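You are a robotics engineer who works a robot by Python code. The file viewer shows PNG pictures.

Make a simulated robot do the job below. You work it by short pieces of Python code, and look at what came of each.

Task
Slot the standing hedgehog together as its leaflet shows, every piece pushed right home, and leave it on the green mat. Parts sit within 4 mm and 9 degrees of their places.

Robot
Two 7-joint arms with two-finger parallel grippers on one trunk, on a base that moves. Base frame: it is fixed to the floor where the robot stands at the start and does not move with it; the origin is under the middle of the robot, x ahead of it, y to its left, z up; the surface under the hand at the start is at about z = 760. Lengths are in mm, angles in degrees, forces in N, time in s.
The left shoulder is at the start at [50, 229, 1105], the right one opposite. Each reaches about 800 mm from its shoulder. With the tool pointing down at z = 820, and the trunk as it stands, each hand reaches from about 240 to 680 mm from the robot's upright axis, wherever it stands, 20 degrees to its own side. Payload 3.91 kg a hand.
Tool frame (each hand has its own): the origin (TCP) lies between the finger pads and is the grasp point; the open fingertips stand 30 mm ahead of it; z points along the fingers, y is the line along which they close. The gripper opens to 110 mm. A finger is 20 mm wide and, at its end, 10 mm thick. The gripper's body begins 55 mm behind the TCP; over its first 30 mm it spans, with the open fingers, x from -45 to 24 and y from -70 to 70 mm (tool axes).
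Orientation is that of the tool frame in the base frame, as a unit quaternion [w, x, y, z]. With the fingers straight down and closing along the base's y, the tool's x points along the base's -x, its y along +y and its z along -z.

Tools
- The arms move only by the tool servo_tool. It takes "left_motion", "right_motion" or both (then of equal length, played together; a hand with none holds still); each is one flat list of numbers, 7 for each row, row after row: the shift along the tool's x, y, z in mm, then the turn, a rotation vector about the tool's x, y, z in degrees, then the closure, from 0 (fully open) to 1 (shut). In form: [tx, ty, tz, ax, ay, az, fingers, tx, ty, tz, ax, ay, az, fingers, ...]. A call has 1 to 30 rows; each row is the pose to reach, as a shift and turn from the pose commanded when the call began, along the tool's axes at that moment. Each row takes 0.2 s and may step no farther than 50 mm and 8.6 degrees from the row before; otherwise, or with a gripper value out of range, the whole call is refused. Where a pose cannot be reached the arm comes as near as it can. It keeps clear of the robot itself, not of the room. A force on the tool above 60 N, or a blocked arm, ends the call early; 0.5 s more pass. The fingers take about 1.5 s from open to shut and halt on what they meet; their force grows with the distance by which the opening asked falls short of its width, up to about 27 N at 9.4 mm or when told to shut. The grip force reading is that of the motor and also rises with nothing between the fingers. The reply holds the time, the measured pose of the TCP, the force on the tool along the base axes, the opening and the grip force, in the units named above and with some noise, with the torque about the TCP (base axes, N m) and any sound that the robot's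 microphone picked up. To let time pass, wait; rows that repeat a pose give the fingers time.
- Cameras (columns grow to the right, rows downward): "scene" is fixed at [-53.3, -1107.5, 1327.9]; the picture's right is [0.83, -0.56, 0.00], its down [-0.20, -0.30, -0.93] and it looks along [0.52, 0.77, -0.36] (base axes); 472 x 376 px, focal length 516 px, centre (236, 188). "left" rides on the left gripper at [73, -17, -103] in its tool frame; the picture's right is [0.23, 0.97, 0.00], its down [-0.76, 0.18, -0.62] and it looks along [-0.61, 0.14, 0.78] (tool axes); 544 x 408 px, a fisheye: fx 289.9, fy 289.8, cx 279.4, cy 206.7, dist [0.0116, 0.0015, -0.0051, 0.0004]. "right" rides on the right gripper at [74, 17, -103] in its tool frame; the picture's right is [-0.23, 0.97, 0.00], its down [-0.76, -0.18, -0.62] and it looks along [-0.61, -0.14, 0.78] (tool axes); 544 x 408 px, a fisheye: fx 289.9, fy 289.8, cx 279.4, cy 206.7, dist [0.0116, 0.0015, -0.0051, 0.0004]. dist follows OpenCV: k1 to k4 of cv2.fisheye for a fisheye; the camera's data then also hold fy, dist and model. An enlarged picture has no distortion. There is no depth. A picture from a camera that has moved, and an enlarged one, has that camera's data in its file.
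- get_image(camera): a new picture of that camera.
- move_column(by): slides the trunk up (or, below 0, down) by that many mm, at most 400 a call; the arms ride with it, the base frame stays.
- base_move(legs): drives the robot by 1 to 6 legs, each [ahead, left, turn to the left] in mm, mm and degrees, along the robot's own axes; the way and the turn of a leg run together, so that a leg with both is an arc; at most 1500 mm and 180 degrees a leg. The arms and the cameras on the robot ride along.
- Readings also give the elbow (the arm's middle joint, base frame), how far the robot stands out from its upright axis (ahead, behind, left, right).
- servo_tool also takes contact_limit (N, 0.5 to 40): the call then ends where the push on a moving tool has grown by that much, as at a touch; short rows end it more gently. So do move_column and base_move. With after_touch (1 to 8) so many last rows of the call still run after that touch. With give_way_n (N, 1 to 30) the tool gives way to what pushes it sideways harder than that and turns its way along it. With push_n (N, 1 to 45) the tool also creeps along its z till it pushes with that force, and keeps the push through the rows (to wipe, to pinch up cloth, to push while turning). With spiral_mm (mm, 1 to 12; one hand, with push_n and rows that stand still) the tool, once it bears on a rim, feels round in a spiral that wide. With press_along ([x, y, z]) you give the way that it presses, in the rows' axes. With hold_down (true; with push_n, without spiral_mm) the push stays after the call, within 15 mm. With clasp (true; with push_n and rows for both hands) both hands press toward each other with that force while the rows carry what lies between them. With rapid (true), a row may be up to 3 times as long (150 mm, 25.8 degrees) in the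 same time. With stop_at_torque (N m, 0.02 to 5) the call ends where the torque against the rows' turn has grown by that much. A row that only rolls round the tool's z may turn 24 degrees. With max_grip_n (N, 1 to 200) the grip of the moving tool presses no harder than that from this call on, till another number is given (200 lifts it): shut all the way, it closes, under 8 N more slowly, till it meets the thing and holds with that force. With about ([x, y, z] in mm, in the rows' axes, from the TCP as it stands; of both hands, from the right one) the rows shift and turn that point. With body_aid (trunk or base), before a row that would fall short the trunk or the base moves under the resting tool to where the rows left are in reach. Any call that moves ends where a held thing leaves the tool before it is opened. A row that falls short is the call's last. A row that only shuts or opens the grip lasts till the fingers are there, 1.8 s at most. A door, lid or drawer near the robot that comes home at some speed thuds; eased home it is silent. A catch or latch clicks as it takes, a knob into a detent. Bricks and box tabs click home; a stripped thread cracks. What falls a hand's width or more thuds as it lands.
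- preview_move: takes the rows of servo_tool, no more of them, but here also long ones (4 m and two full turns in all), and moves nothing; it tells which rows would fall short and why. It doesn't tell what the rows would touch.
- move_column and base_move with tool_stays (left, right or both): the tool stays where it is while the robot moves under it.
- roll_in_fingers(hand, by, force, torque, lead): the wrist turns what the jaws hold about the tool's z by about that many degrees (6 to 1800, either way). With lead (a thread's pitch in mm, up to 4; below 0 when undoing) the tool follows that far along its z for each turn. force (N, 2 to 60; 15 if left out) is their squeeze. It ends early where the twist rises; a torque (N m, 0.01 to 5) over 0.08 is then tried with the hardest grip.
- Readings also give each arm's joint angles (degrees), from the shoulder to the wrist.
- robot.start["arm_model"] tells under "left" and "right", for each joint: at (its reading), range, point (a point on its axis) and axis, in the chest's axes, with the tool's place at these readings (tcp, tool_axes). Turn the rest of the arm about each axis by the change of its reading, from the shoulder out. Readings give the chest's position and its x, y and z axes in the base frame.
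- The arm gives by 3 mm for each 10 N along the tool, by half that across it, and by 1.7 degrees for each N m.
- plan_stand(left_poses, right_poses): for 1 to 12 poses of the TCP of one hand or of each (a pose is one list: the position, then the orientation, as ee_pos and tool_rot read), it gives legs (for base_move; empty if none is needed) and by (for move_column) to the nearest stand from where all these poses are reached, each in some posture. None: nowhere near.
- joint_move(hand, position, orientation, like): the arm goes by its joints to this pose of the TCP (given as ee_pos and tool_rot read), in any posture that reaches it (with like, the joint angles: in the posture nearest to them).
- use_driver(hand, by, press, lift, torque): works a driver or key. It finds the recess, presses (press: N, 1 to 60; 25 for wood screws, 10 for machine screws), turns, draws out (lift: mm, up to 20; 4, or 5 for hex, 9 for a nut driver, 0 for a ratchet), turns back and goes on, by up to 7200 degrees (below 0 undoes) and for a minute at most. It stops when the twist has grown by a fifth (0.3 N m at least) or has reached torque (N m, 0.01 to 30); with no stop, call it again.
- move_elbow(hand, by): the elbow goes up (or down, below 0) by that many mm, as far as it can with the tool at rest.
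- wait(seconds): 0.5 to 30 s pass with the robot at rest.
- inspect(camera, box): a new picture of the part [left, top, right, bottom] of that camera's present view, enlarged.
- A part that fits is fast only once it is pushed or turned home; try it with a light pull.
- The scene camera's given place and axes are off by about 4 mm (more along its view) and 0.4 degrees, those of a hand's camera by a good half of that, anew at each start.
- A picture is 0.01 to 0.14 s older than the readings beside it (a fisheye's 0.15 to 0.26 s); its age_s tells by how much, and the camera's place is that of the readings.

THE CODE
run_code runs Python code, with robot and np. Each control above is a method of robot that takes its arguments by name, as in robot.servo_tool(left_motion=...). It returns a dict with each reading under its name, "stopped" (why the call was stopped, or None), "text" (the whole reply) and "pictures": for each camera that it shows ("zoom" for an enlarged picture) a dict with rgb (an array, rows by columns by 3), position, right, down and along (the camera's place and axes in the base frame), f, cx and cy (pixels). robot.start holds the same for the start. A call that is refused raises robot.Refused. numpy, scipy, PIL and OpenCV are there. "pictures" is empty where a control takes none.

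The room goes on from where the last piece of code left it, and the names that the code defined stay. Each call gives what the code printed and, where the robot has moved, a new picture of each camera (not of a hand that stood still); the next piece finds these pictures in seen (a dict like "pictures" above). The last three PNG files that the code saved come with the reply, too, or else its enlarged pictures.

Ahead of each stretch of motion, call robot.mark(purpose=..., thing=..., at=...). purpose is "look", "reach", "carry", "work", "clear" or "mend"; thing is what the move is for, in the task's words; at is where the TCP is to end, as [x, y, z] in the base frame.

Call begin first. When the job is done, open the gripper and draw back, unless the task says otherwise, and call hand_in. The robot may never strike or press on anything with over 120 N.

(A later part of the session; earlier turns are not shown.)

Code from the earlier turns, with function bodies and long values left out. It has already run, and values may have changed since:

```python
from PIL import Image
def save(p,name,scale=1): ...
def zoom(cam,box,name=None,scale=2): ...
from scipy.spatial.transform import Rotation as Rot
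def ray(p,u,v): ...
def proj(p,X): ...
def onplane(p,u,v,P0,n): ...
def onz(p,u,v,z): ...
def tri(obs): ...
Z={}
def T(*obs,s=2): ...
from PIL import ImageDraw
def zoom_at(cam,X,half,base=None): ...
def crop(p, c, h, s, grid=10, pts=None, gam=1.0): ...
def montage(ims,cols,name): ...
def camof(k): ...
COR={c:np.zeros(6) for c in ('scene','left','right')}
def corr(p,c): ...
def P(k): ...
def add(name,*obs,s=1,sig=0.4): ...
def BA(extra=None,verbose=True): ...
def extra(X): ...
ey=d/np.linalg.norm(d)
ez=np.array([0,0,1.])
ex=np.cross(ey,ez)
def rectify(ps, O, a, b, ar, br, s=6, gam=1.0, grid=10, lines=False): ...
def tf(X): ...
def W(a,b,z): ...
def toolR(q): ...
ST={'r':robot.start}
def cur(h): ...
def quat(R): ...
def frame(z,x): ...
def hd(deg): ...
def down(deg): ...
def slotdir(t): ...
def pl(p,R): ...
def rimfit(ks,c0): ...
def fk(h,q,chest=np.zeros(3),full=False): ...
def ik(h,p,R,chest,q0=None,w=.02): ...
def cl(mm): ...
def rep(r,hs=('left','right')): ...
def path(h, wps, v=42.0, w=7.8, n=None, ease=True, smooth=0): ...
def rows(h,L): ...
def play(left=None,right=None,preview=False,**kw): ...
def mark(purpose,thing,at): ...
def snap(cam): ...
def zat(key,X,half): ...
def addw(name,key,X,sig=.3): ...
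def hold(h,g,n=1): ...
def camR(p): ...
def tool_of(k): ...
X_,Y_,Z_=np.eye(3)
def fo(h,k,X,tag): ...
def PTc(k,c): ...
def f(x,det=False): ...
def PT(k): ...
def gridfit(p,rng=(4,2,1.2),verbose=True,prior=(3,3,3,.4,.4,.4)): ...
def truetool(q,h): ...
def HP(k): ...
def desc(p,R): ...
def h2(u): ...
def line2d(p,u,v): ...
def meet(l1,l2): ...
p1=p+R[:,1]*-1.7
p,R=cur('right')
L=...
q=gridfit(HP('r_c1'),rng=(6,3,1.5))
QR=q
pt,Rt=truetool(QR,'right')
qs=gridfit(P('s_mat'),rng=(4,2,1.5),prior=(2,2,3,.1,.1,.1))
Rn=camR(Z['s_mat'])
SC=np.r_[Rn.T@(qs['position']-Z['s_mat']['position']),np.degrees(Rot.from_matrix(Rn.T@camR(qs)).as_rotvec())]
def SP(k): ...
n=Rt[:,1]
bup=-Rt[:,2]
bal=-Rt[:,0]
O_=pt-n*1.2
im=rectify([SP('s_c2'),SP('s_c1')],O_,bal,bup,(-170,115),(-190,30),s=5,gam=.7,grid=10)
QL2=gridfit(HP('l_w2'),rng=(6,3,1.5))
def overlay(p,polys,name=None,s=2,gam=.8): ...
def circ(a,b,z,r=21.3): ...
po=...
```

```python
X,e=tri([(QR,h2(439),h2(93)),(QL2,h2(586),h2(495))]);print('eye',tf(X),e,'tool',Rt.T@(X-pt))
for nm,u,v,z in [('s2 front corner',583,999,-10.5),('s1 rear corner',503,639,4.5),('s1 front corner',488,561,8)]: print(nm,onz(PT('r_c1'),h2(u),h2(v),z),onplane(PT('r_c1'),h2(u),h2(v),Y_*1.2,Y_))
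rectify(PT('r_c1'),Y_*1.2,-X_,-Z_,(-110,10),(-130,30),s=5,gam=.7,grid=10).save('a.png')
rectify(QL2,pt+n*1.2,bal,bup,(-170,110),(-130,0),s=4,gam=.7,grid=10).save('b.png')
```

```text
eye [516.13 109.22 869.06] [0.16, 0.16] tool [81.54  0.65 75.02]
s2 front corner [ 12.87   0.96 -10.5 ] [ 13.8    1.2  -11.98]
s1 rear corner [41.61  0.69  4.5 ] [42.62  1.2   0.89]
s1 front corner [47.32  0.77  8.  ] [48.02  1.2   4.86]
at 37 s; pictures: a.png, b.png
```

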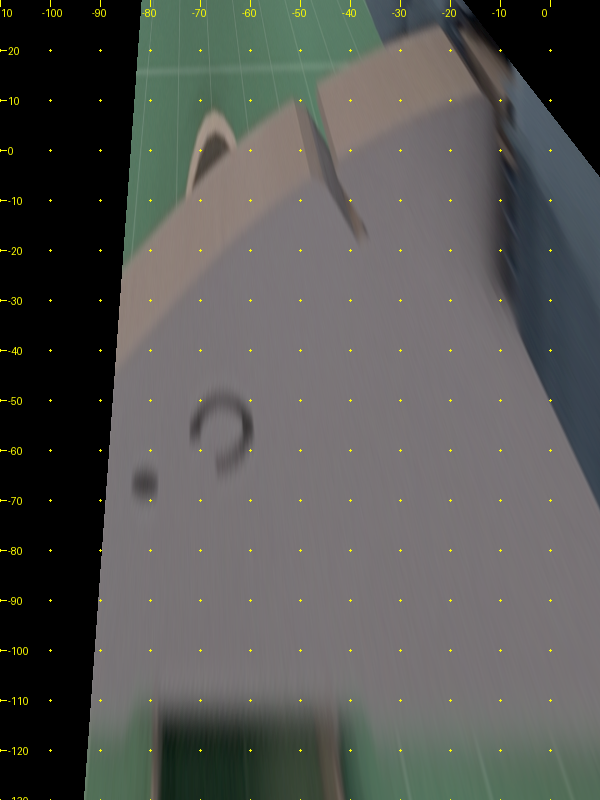

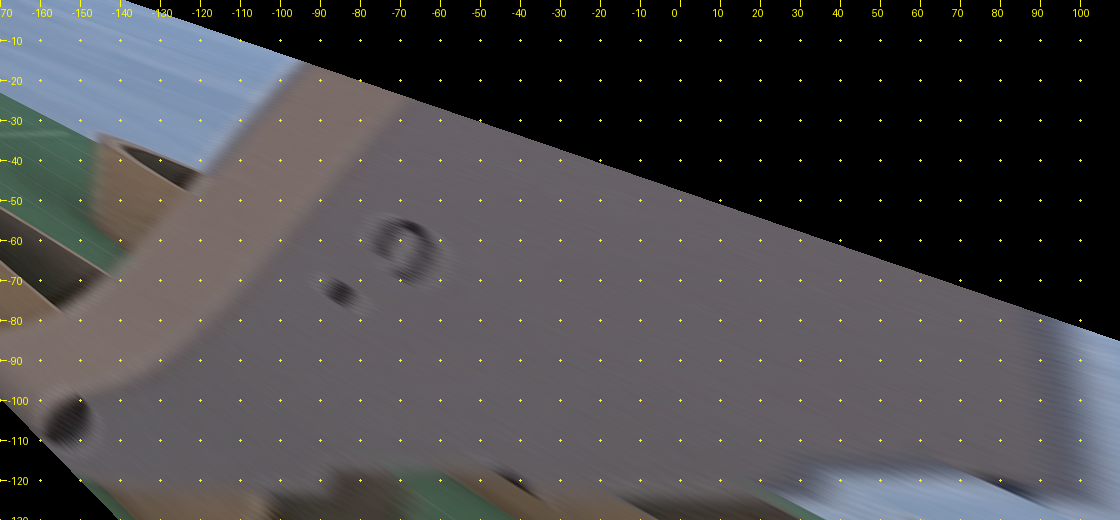

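```python
TRUE={}
def cur(h):
    if h in TRUE: return TRUE[h]
    r=ST['r']; return np.array(r[h+'_ee_pos'],float),toolR(r[h+'_tool_rot'])
_rep=rep
def rep(r,hs=('left','right')):
    for h in hs: TRUE.pop(h,None)
    return _rep(r,hs)
def gridpose(h,key,box=(170,0,370,200),rng=(6,3,1.5)):
    Z[key]=zoom(h,list(box));q=gridfit(HP(key),rng=rng);TRUE[h]=truetool(q,h);print(h,'grid',desc(*TRUE[h]));return q
TRUE['right']=(pt,Rt)
Rd=down(89.75);nb=np.array([-2.05,-.45,118])
def bodypose(z): return W(516.3,25.9,z)-Rd@nb
mark('work','body onto the leg tubes',bodypose(787))
play(right=[(bodypose(z),Rd,1.) for z in (821,815,811,807,803,799,795,791,788,785,783)],contact_limit=8)
q=gridpose('right','r_c2');pt,Rt=TRUE['right'];print('notch',tf(pt+Rt@nb))
Z['s_c3']=zoom('scene',[130,165,210,229],'a.png');Z['l_w3']=zoom('left',[220,10,350,140],'b.png')
```

```text
t 40.0 stopped: stopped in row 11 (right hand): the force on the tool changed by as much as was asked; the commanded pose now lies on the row's line, as far along as the tool got
  right tf [516.5   28.54 901.6 ] z [-0.003, 0.0, -1.0] F [ 0.59 -0.23  0.7 ] Tq [-0.09, 0.02, 0.02] open 2.4 gf 26.5 q [ 82.  16. -86. 116. -95.  95.   8.]
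gridfit n 432 med res 0.005 shift [-0.24 -0.22  0.83] rot [ 0.07  0.18 -0.26]
right grid p [517.35  29.99 902.2 ]  x [0.0033, 1.0, -0.0021] z [-0.0023, -0.0021, -1.0]
notch [516.62  27.7  784.21]
at 40 s; pictures: scene, right, a.png, b.png
```

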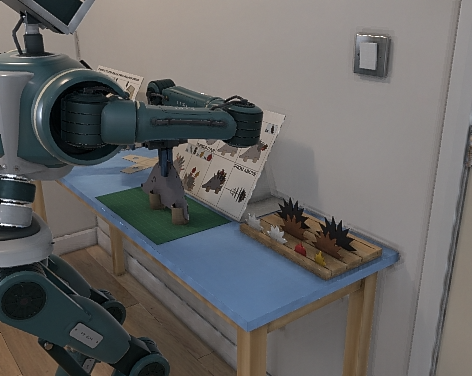

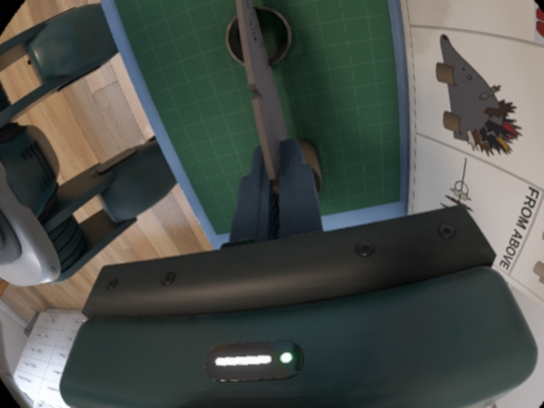

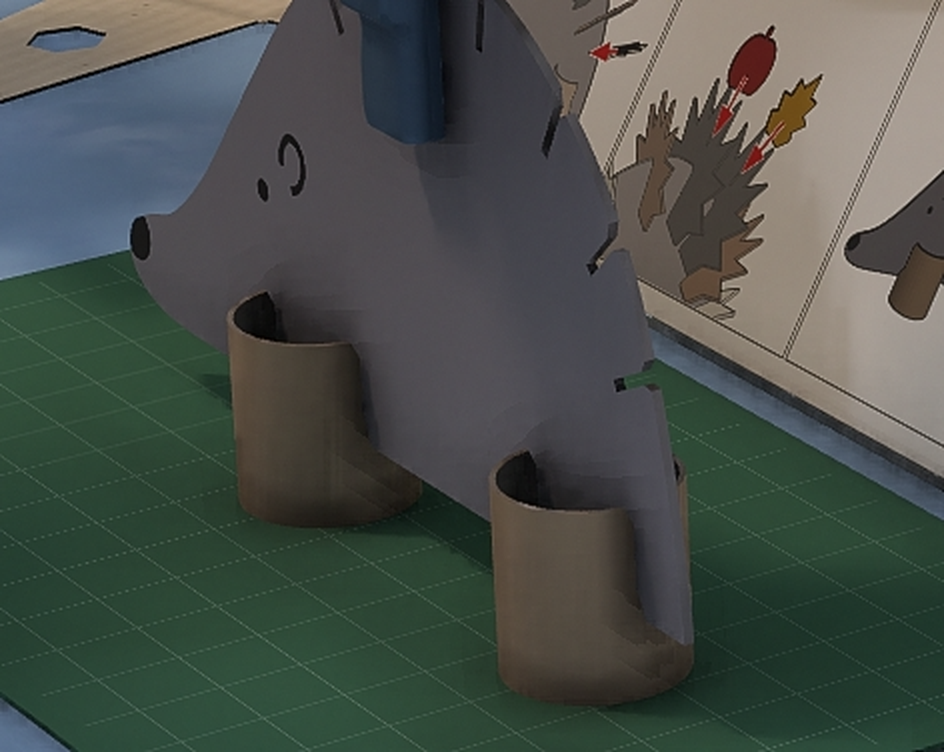

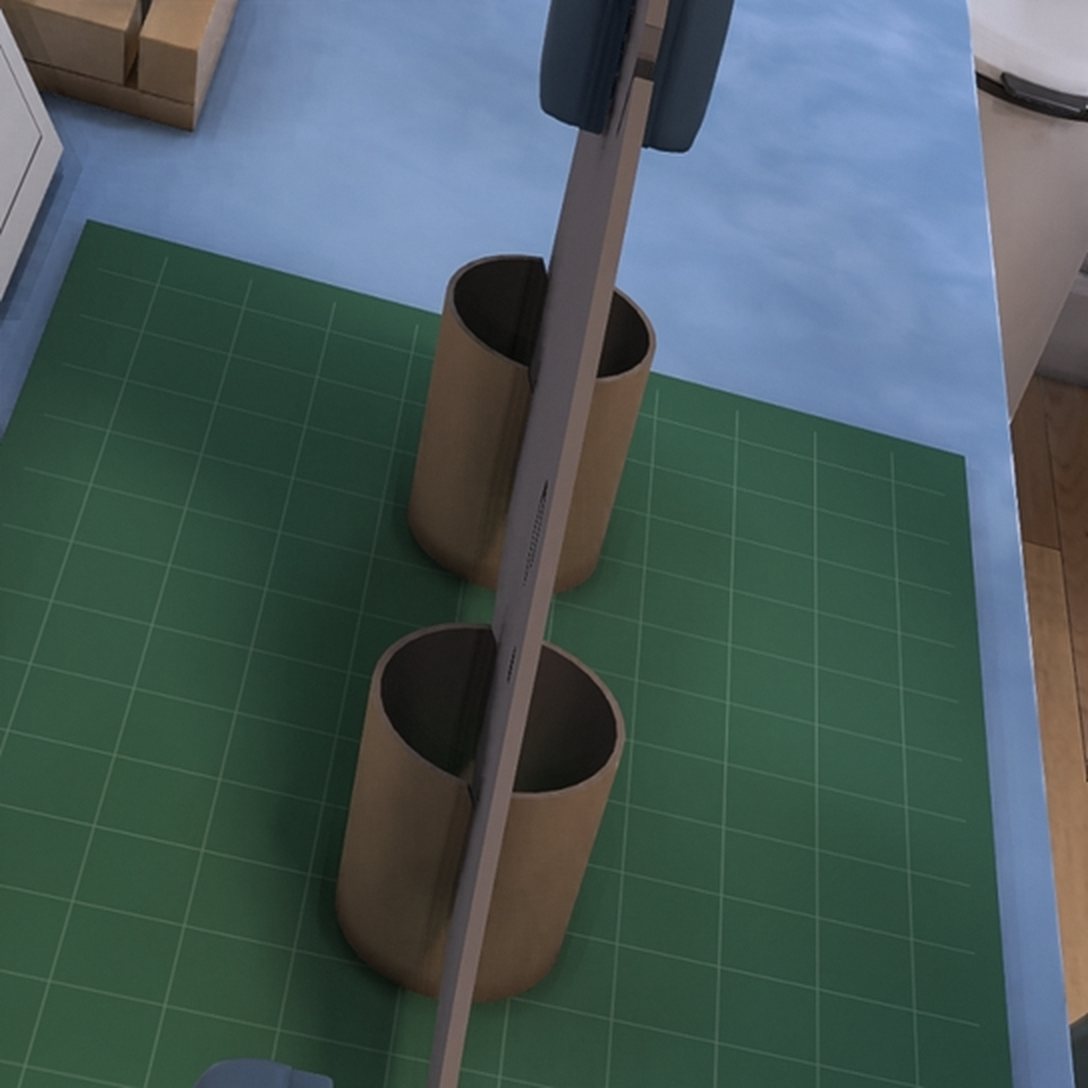

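```python
p,R=cur('right')
r=play(right=[(p,R,1.)]*4,push_n=16);print(r['text'][:600])
q=gridpose('right','r_c3');pt,Rt=TRUE['right'];print('notch',tf(pt+Rt@nb))
Z['s_c4']=zoom('scene',[130,165,210,229])
rectify([SP('s_c4')],ex*515.4,-ey,ez,(-200,100),(750,900),s=5,gam=.6,grid=10).save('a.png')
```

```text
t 41.1 stopped: None
  right tf [516.41  28.64 901.5 ] z [-0.001, -0.001, -1.0] F [-0.36 -1.39 14.6 ] Tq [-0.19, 0.04, -0.02] open 2.4 gf 27.4 q [ 82.  16. -86. 116. -96.  95.   8.]
time_s: 41.1
left_ee_pos: [503.9, 313.6, 900.7]
left_tool_rot: [0.389, 0.595, -0.574, 0.407]
left_contact_force: [0.3, 0.8, 0.0]
left_mean force: [0.07, 0.2, -0.24]
left_torque: [-0.04, 0.03, 0.01]
left_opening: 36.4
left_gripper_force: 0.0
left_joint angles: [43.7, 93.7, -72.9, 116.8, -20.0, 55.5, -109.1]
left_elbow: [250.2, 588.9, 1109.6]
right_ee_pos: [514.7, 50.8, 901.5]
right_tool_rot: [0.0, 0.695, 0.719, -0.001]
right_contact_force: [-0.3, -1.4, 14.6]
right_mean force: [-0.42, -0.83, 13.4]
right_torque: [-0.19, 0.04, -0.02]
right_opening: 2.4
right_gripper_force: 27.4
right_joint angles:
gridfit n 429 med res 0.007 shift [-0.49 -0.22  0.83] rot [ 0.09  0.22 -0.23]
right grid p [517.07  30.11 902.12]  x [0.0033, 1.0, -0.003] z [0.0003, -0.003, -1.0]
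notch [516.65  27.72 784.12]
at 41 s; pictures: scene, a.png
```

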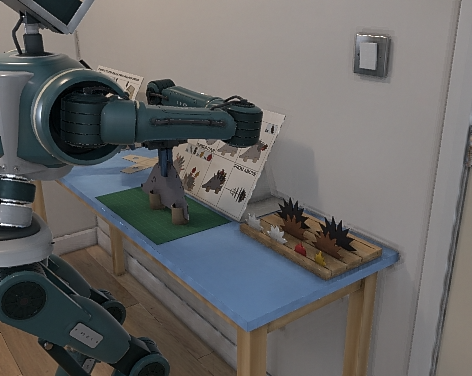

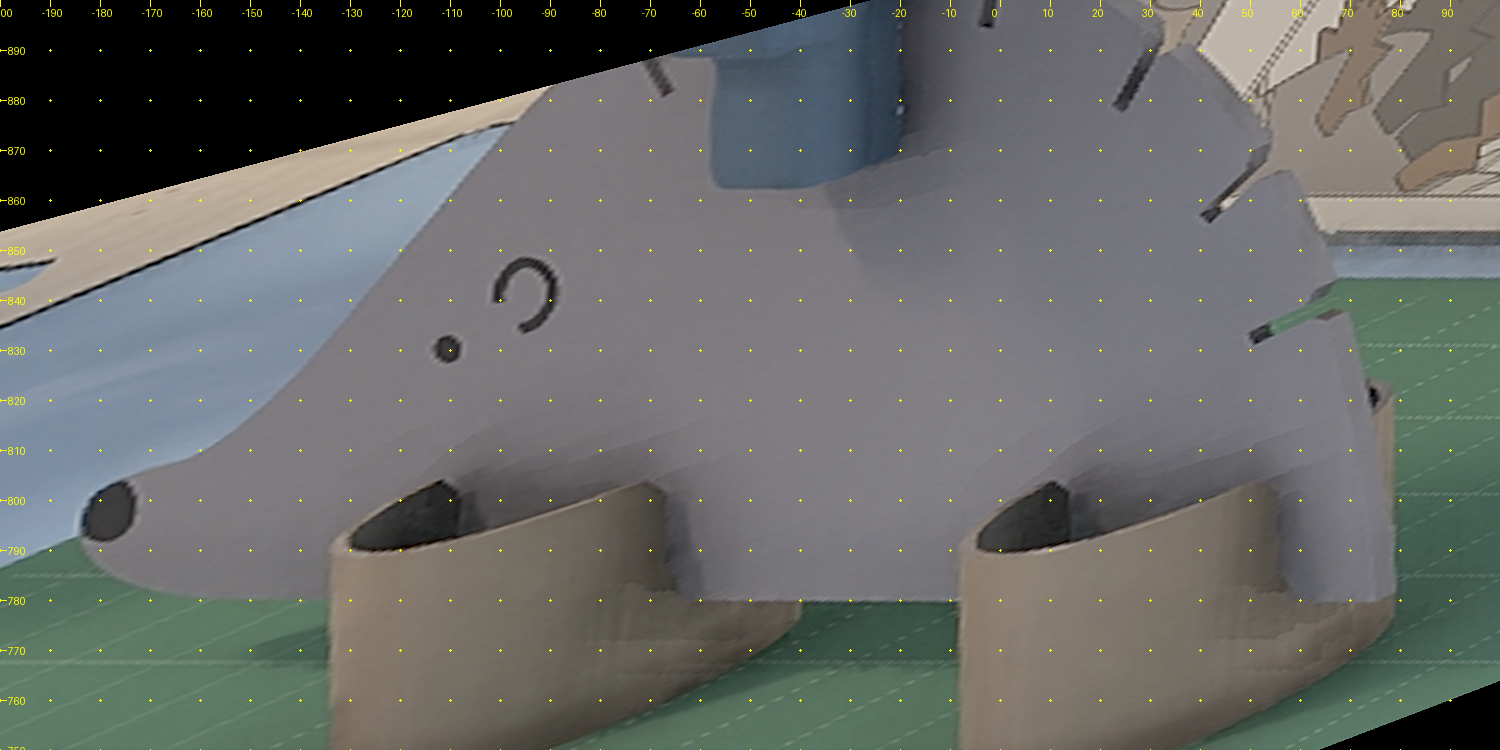

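```python
TRUE['left']=truetool(QL2,'left')
RN=frame(-slotdir(-73),ez);tN=W(516.9,145.5,809)
p,R=cur('right')
mark('work','leg tubes, light pull',p+[0,0,7])
LL=path('left',[(tN-RN[:,2]*75+[0,0,4],RN,cl(24))],n=5)
play(right=[(p+[0,0,d],R,1.) for d in (2,5,7,7,7)],left=LL)
Z['s_c5']=zoom('scene',[130,165,210,229])
montage([Image.fromarray(Z[k]['rgb']).resize((944,752),Image.BICUBIC) for k in ('s_c4','s_c5')],2,'a.png')
```

```text
t 43.2 stopped: None
  left tf [518.1  214.84 834.6 ] z [-0.008, -0.956, -0.295] F [-0.48  0.42 -0.5 ] Tq [-0.01, 0.0, 0.0] open 23.9 gf 0.0 q [  38.   79.  -76.  115.  -21.   43. -115.]
  right tf [518.43  29.26 901.6 ] z [-0.003, 0.0, -1.0] F [-0.8   0.03 -0.1 ] Tq [-0.08, 0.0, -0.01] open 2.4 gf 27.1 q [ 82.  16. -86. 116. -95.  95.   8.]
at 43 s; pictures: scene, left, a.png
```

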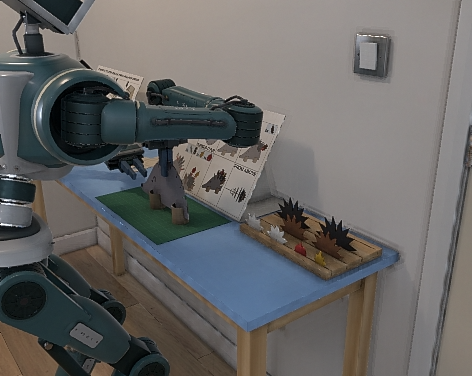

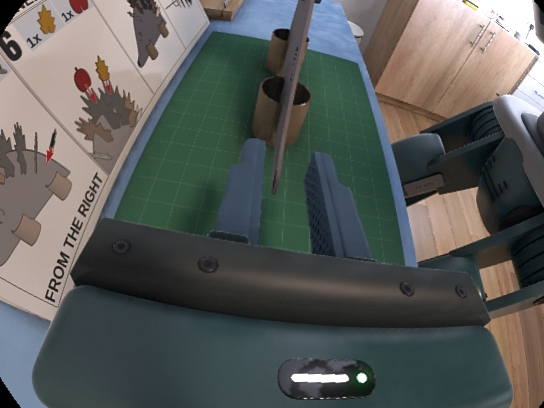

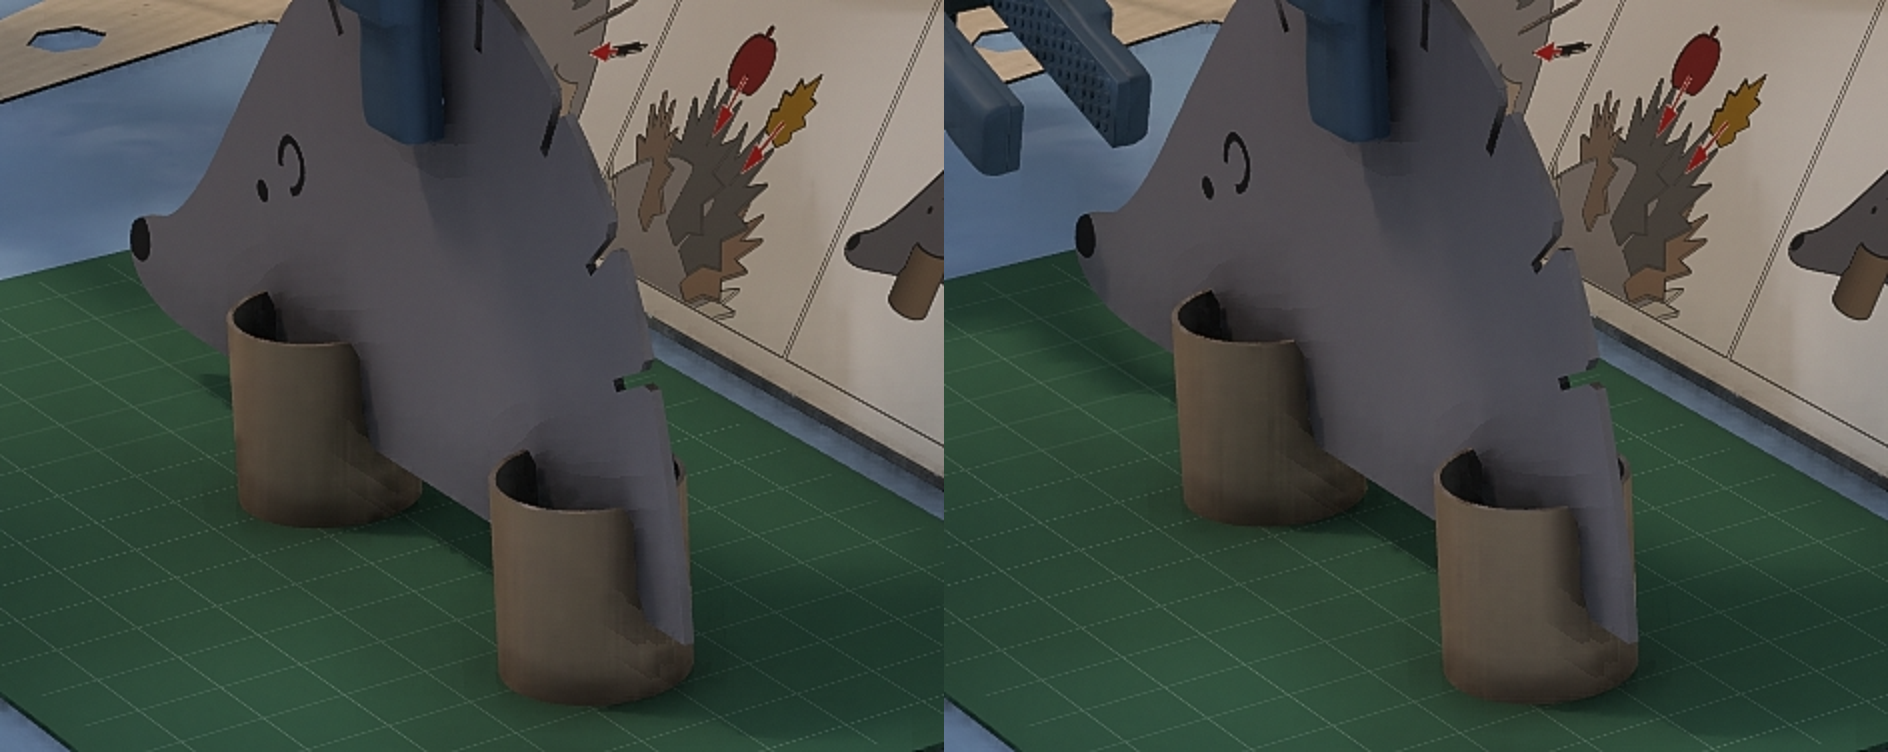

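```python
p,R=cur('right')
play(right=[(p+[0,0,d],R,1.) for d in (3,6)])
Z['s_c6']=zoom('scene',[130,165,210,229])
montage([Image.fromarray(Z[k]['rgb']).resize((944,752),Image.BICUBIC) for k in ('s_c4','s_c6')],2,'a.png')
q=gridpose('right','r_c4');ql=gridpose('left','l_w4',box=(190,0,390,200));save(Z['l_w4'],'b.png',2)
```

```text
t 43.9 stopped: None
  right tf [517.97  30.08 907.2 ] z [-0.001, 0.001, -1.0] F [-0.37  0.62  0.1 ] Tq [0.02, -0.02, 0.01] open 2.4 gf 27.0 q [ 83.  16. -85. 116. -95.  96.   8.]
gridfit n 434 med res 0.004 shift [-1.16 -0.57 -0.74] rot [ 0.03  0.14 -0.29]
right grid p [517.89  30.63 906.95]  x [0.0036, 1.0, 0.0003] z [-0.0019, 0.0003, -1.0]
gridfit n 511 med res 0.008 shift [-0.82  2.15  1.7 ] rot [-0.09 -0.09 -0.3 ]
left grid p [517.92 217.32 835.03]  x [-0.0028, -0.2957, 0.9553] z [-0.0013, -0.9553, -0.2957]
at 44 s; pictures: scene, right, a.png, b.png
```

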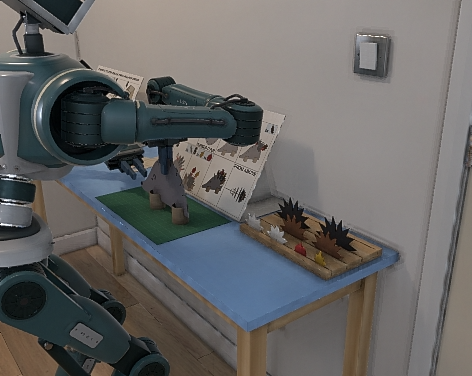

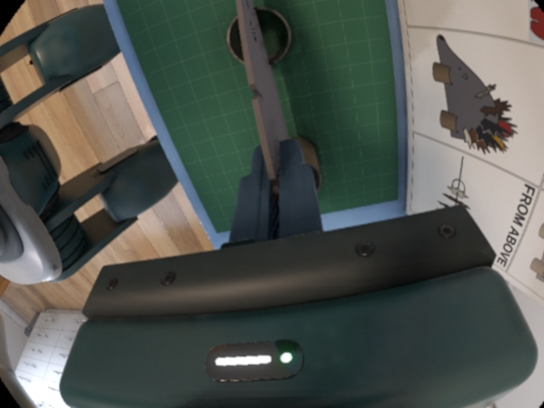

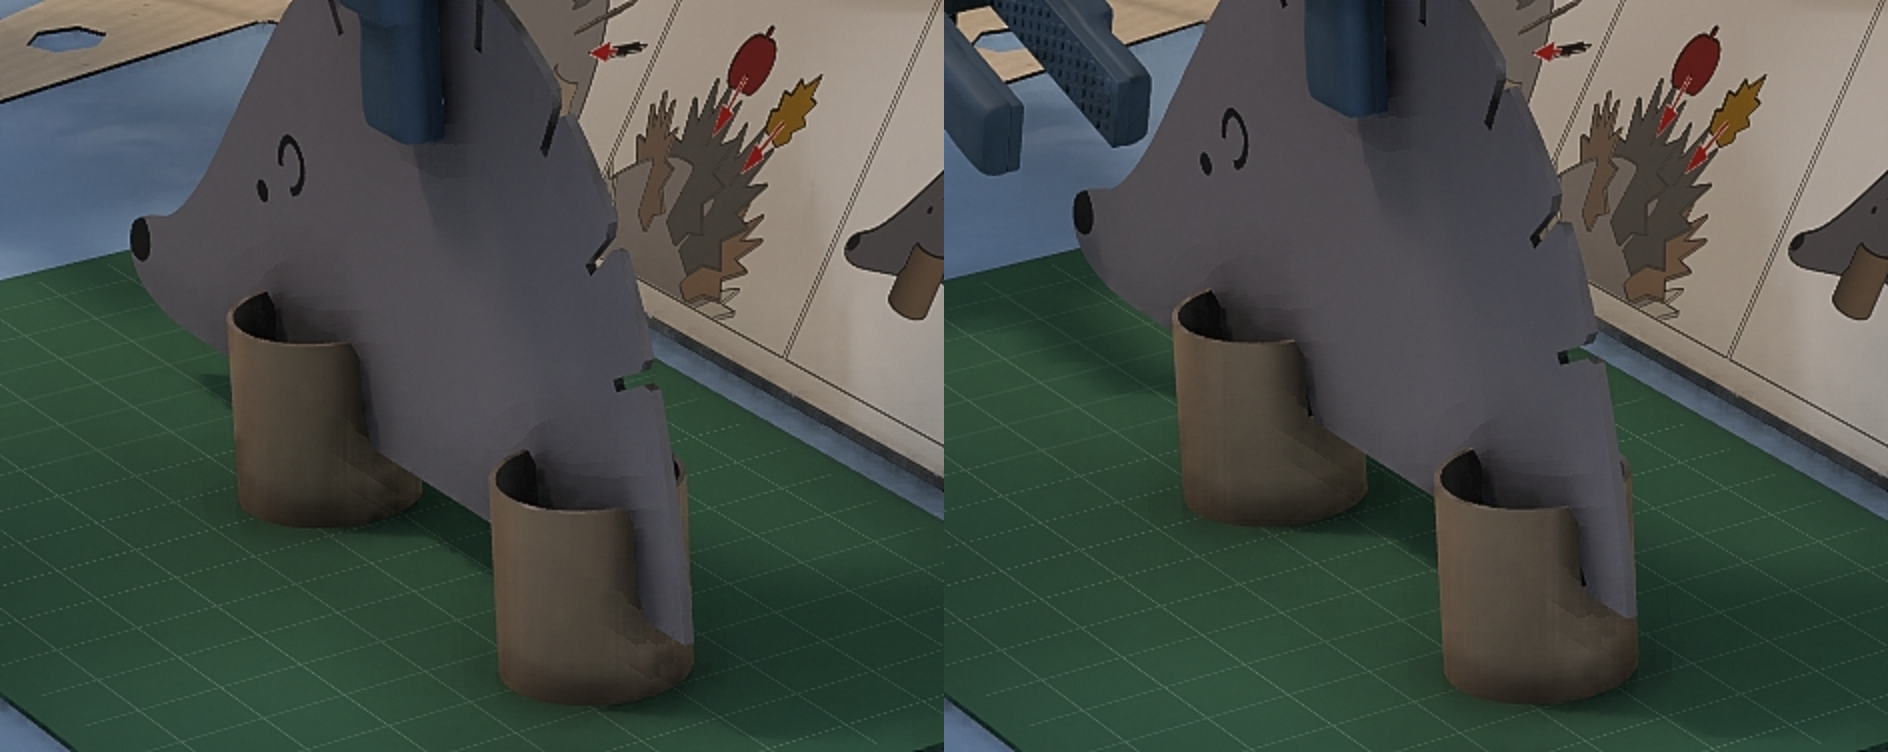

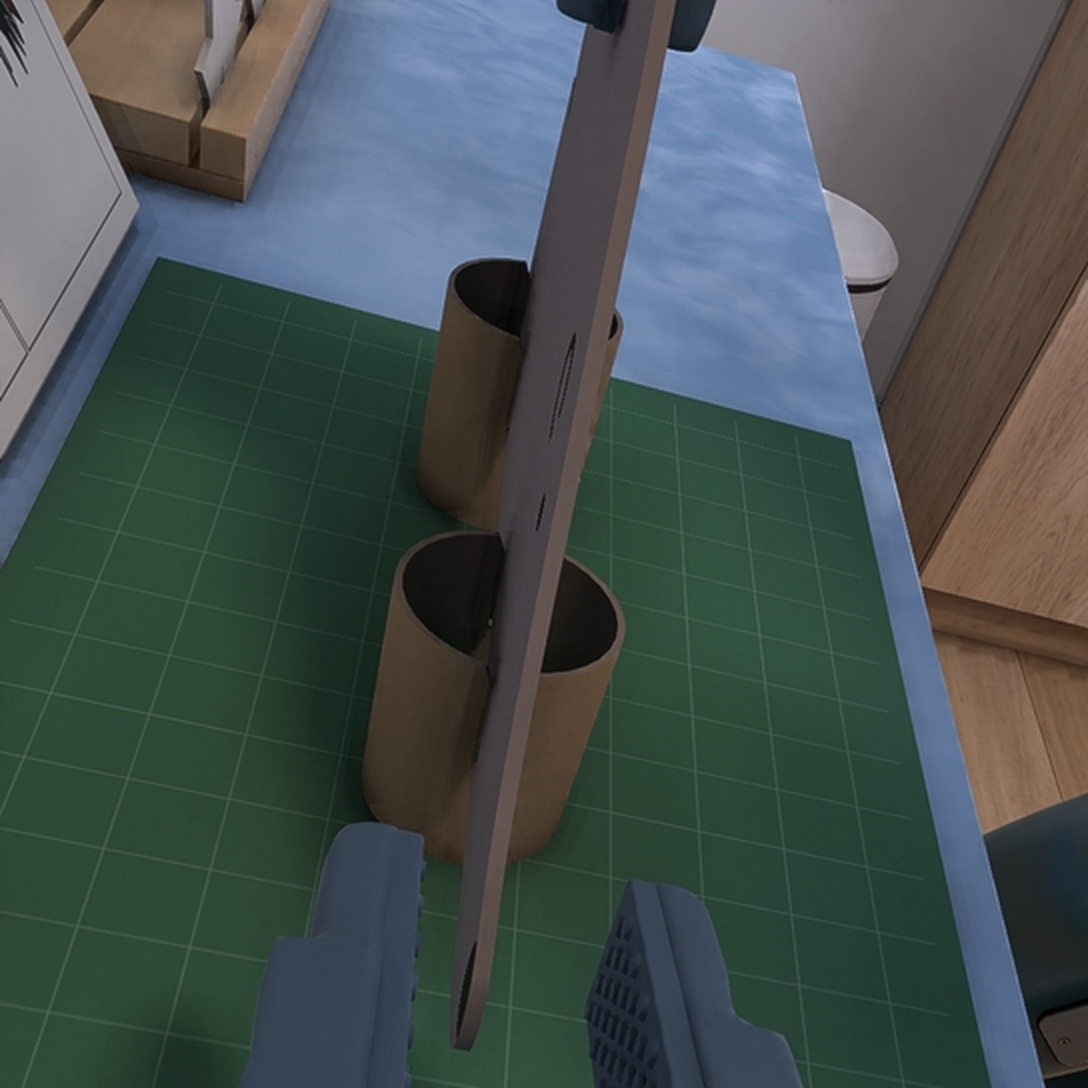

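```python
Z['s_c7']=zoom('scene',[140,185,200,233])
ims=[rectify([SP(k)],ex*515.6,-ey,ez,(-125,85),(770,840),s=8,gam=.5,grid=5) for k in ('s_c4','s_c6')]
montage(ims,1,'a.png')
Z['l_w5']=zoom('left',[250,70,310,150]);save(Z['l_w5'],'b.png',2)
Z['r_c5']=zoom('right',[225,0,305,80]);save(Z['r_c5'],'c.png',2)
```

```text
at 44 s; pictures: a.png, b.png, c.png
```

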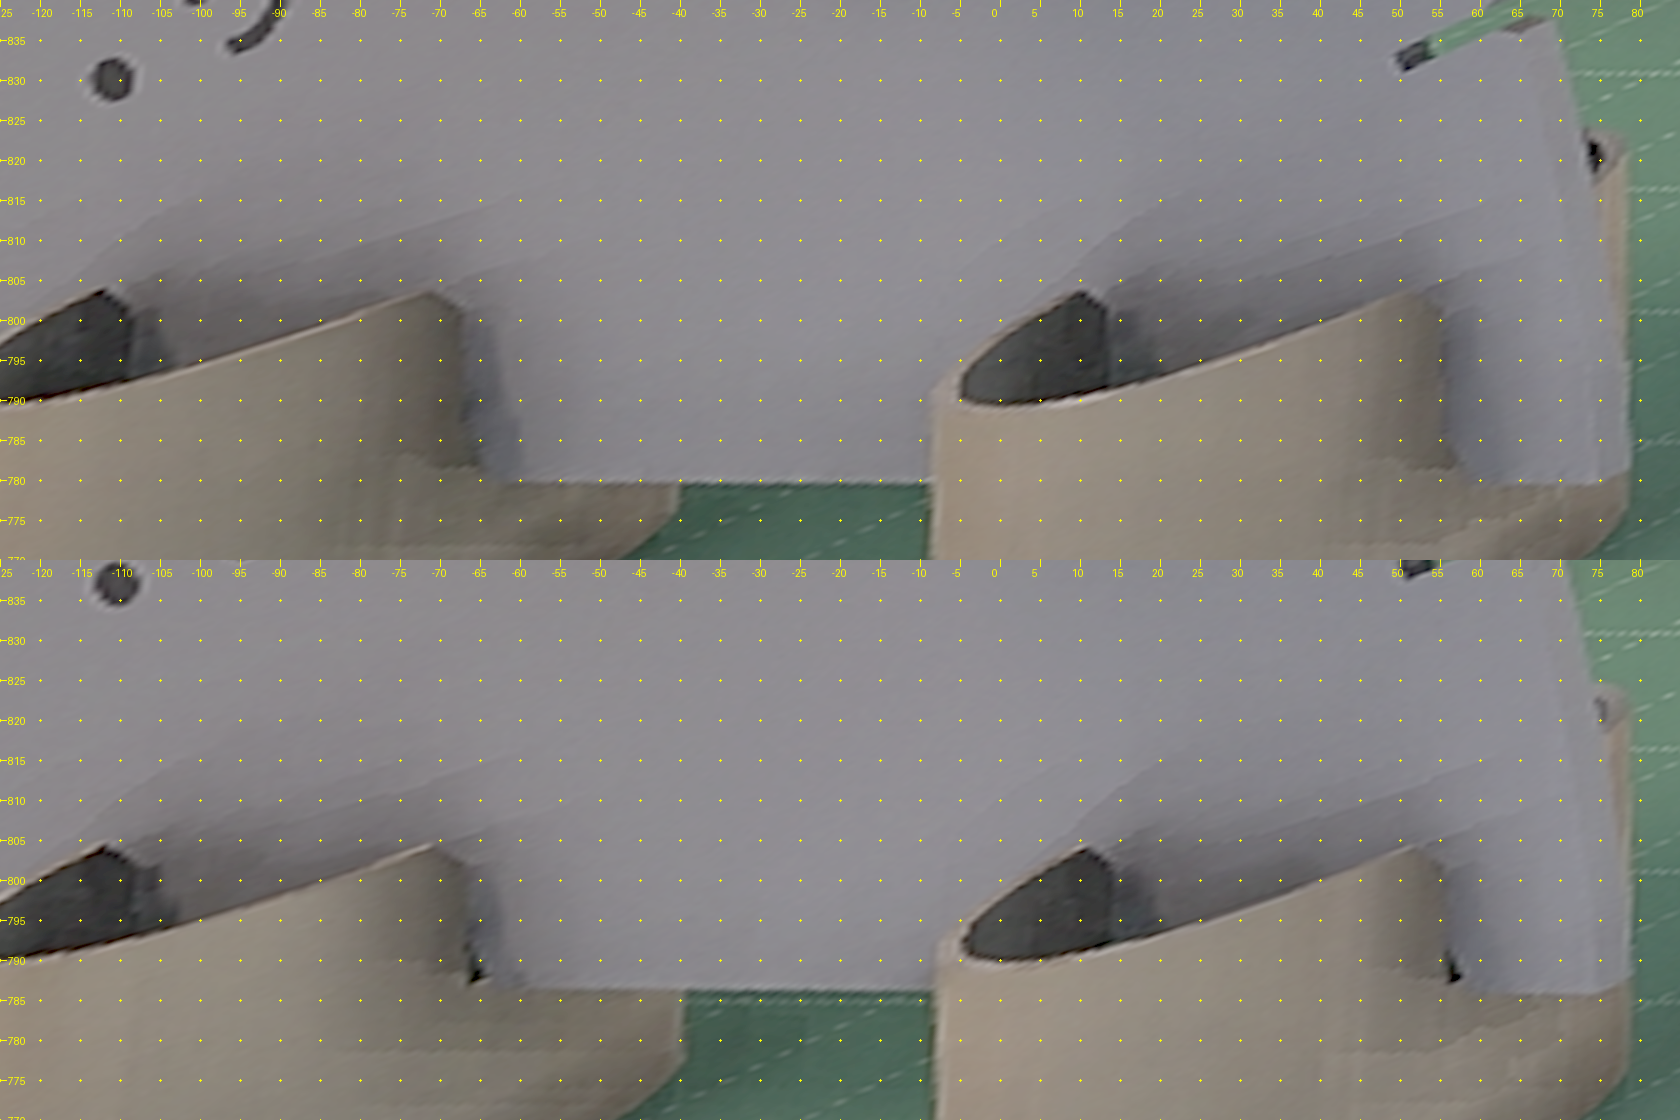

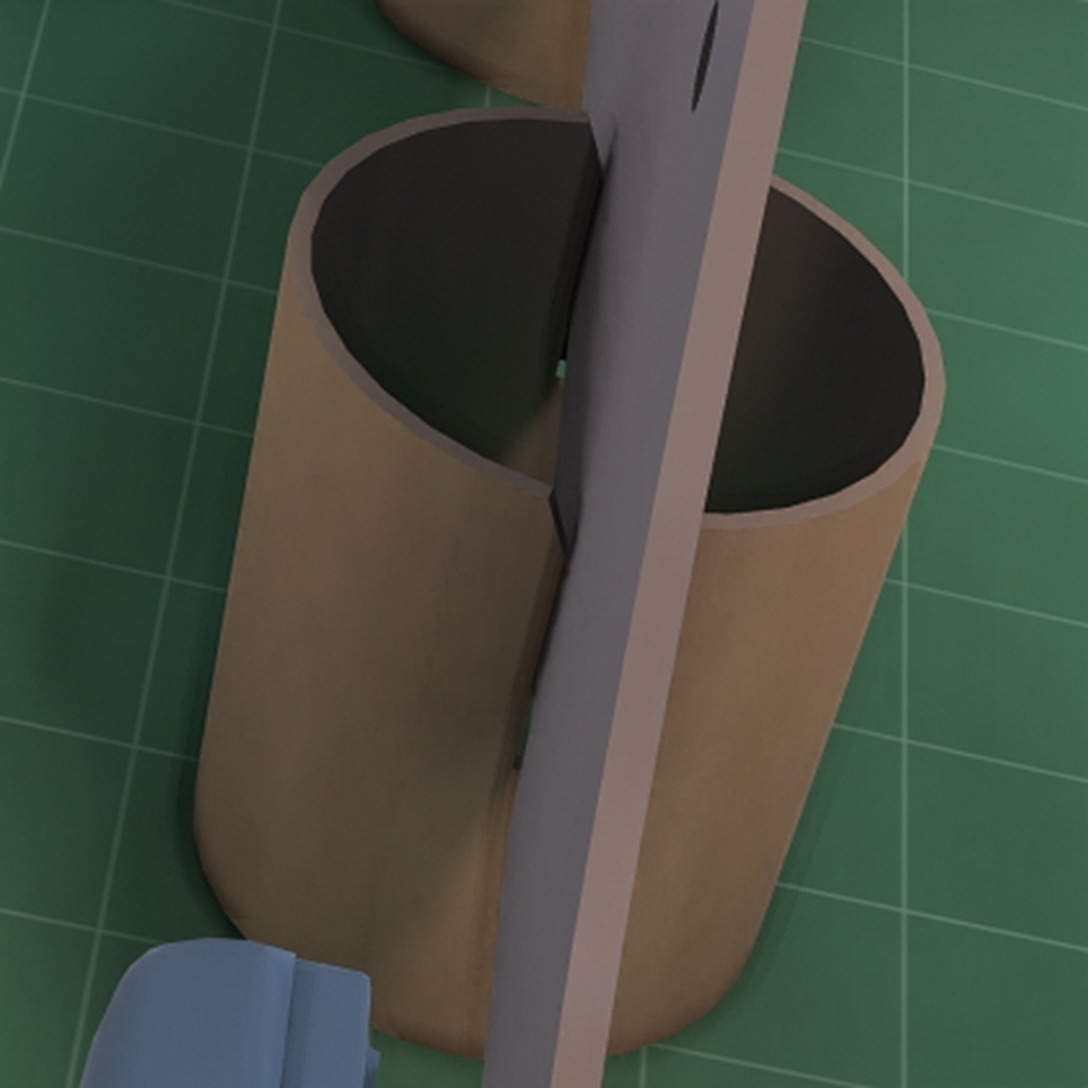

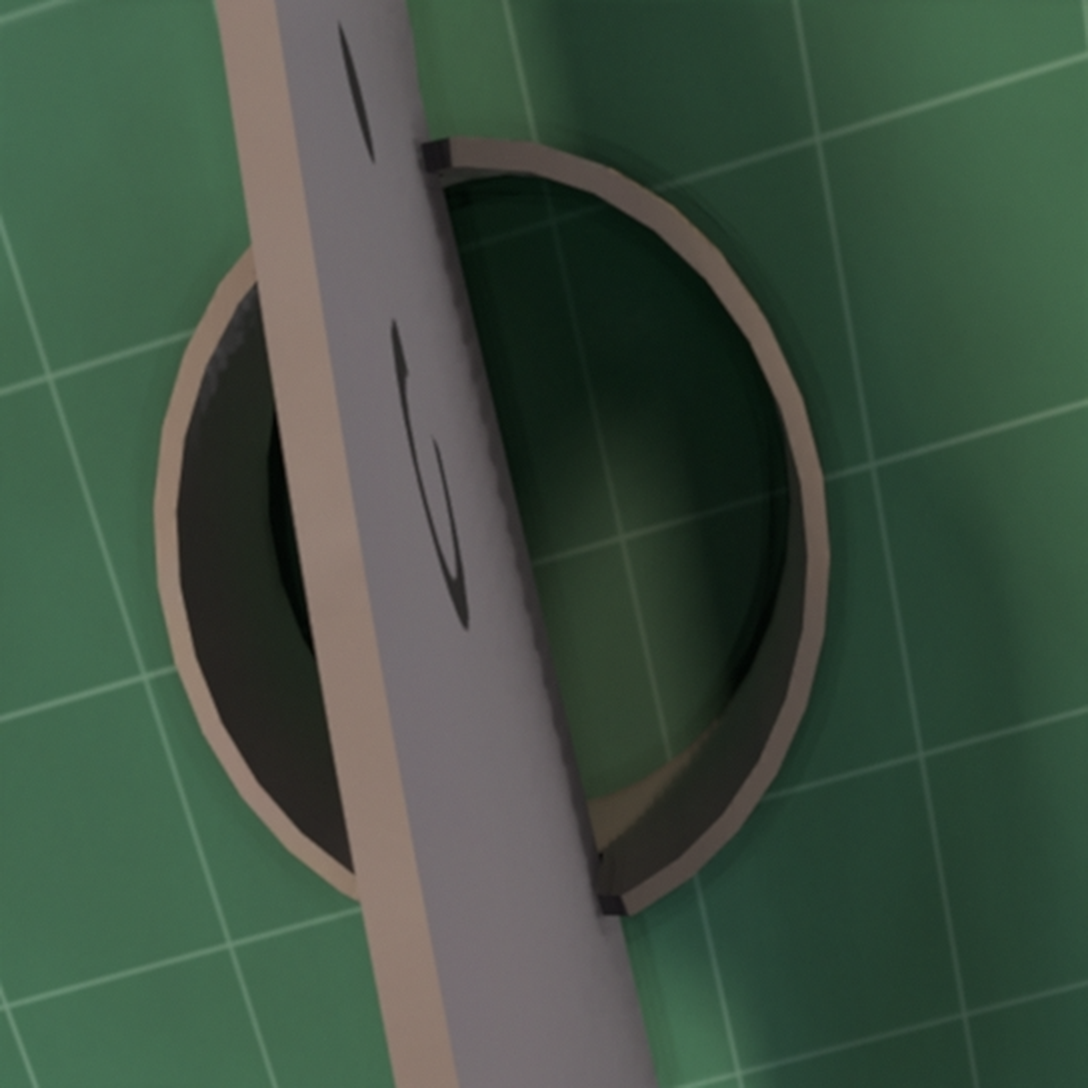

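```python
p,R=cur('right');d=W(-.3,-.7,0)
mark('mend','body onto the leg tubes',p+d-[0,0,6])
play(right=[(p+d*f+[0,0,z],R,1.) for z,f in ((7,0),(15,0),(17,1),(12,1),(4,1),(-3,1),(-6,1))])
p,R=cur('right')
r=play(right=[(p,R,1.)]*5,push_n=26);print(r['right_mean force'])
Z['s_c8']=zoom('scene',[130,165,210,229])
rectify([SP('s_c8')],ex*515.6,-ey,ez,(-125,85),(770,870),s=8,gam=.5,grid=5).save('a.png')
```

```text
t 45.5 stopped: None
  right tf [516.66  27.53 901.  ] z [-0.001, 0.001, -1.0] F [ 0.7  -0.03 -0.5 ] Tq [0.01, 0.0, 0.02] open 2.4 gf 26.6 q [ 82.  17. -86. 117. -95.  95.   8.]
t 46.8 stopped: None
  right tf [516.48  27.94 900.5 ] z [0.004, -0.002, -1.0] F [-0.82 -2.67 23.7 ] Tq [-0.23, 0.12, -0.01] open 2.4 gf 27.1 q [ 82.  16. -86. 116. -96.  95.   8.]
[-0.83, -1.95, 20.74]
at 47 s; pictures: scene, right, a.png
```

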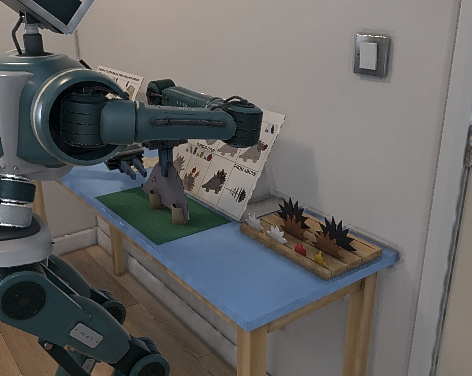

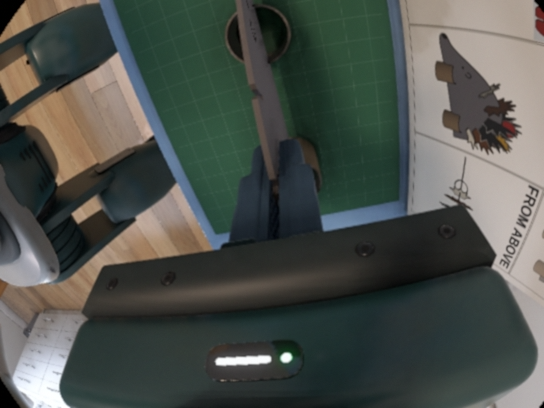

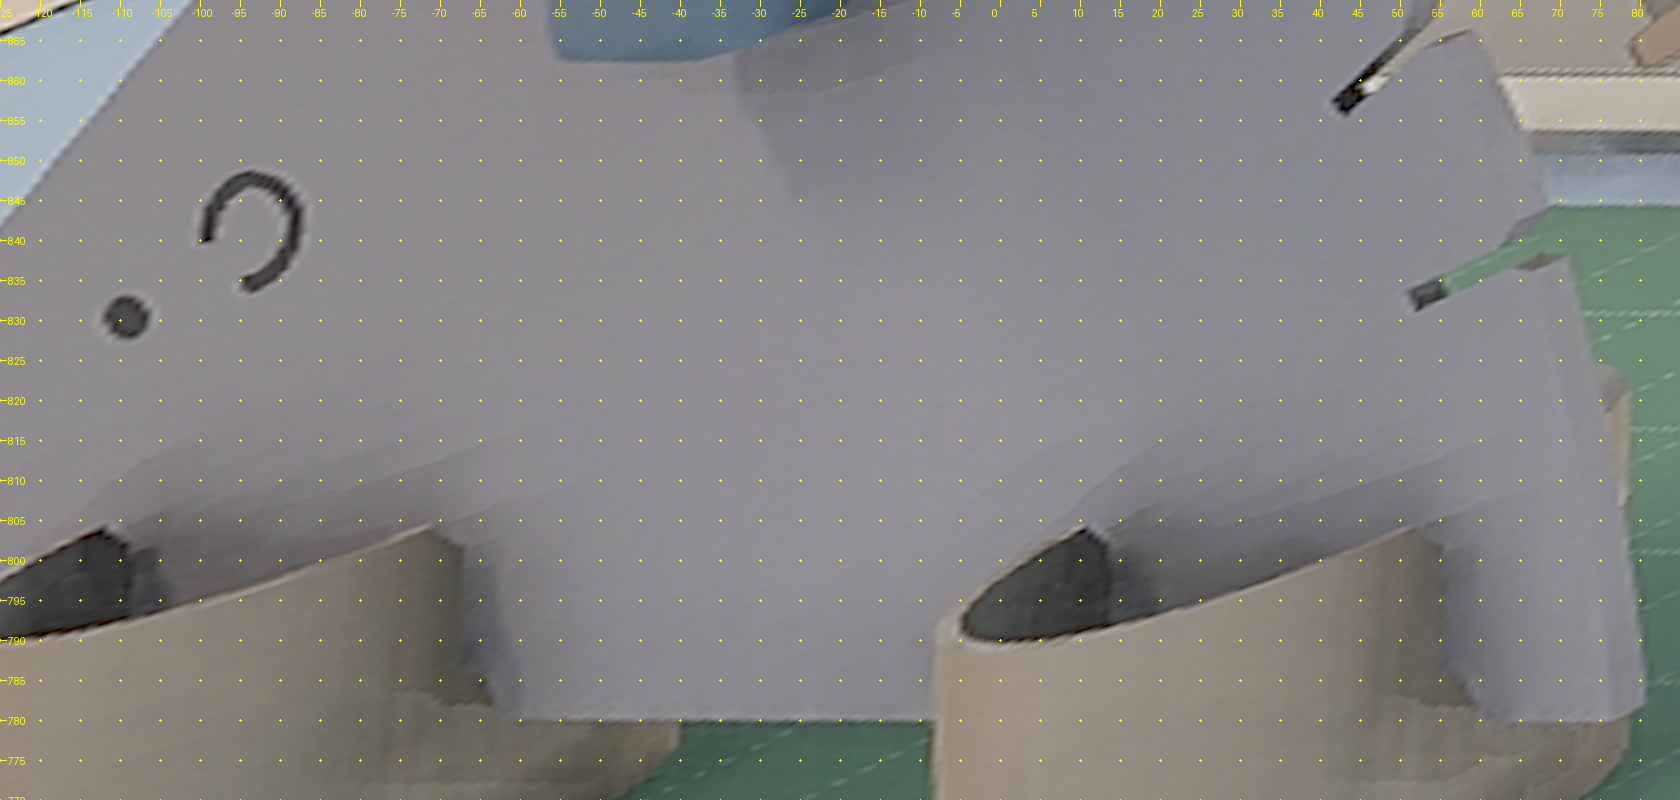

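```python
p,R=cur('right')
mark('work','leg tubes, light pull',p+[0,0,4])
play(right=[(p+[0,0,d],R,1.) for d in (5,10,13)])
Z['s_c9']=zoom('scene',[130,165,210,229])
rectify([SP('s_c9')],ex*515.6,-ey,ez,(-125,85),(770,870),s=8,gam=.5,grid=5).save('a.png')
```

```text
t 47.8 stopped: None
  right tf [517.89  28.18 903.6 ] z [-0.001, 0.001, -1.0] F [-0.33 -0.79 -0.2 ] Tq [-0.02, -0.02, 0.0] open 2.4 gf 27.0 q [ 83.  16. -85. 117. -95.  95.   8.]
at 48 s; pictures: scene, a.png
```

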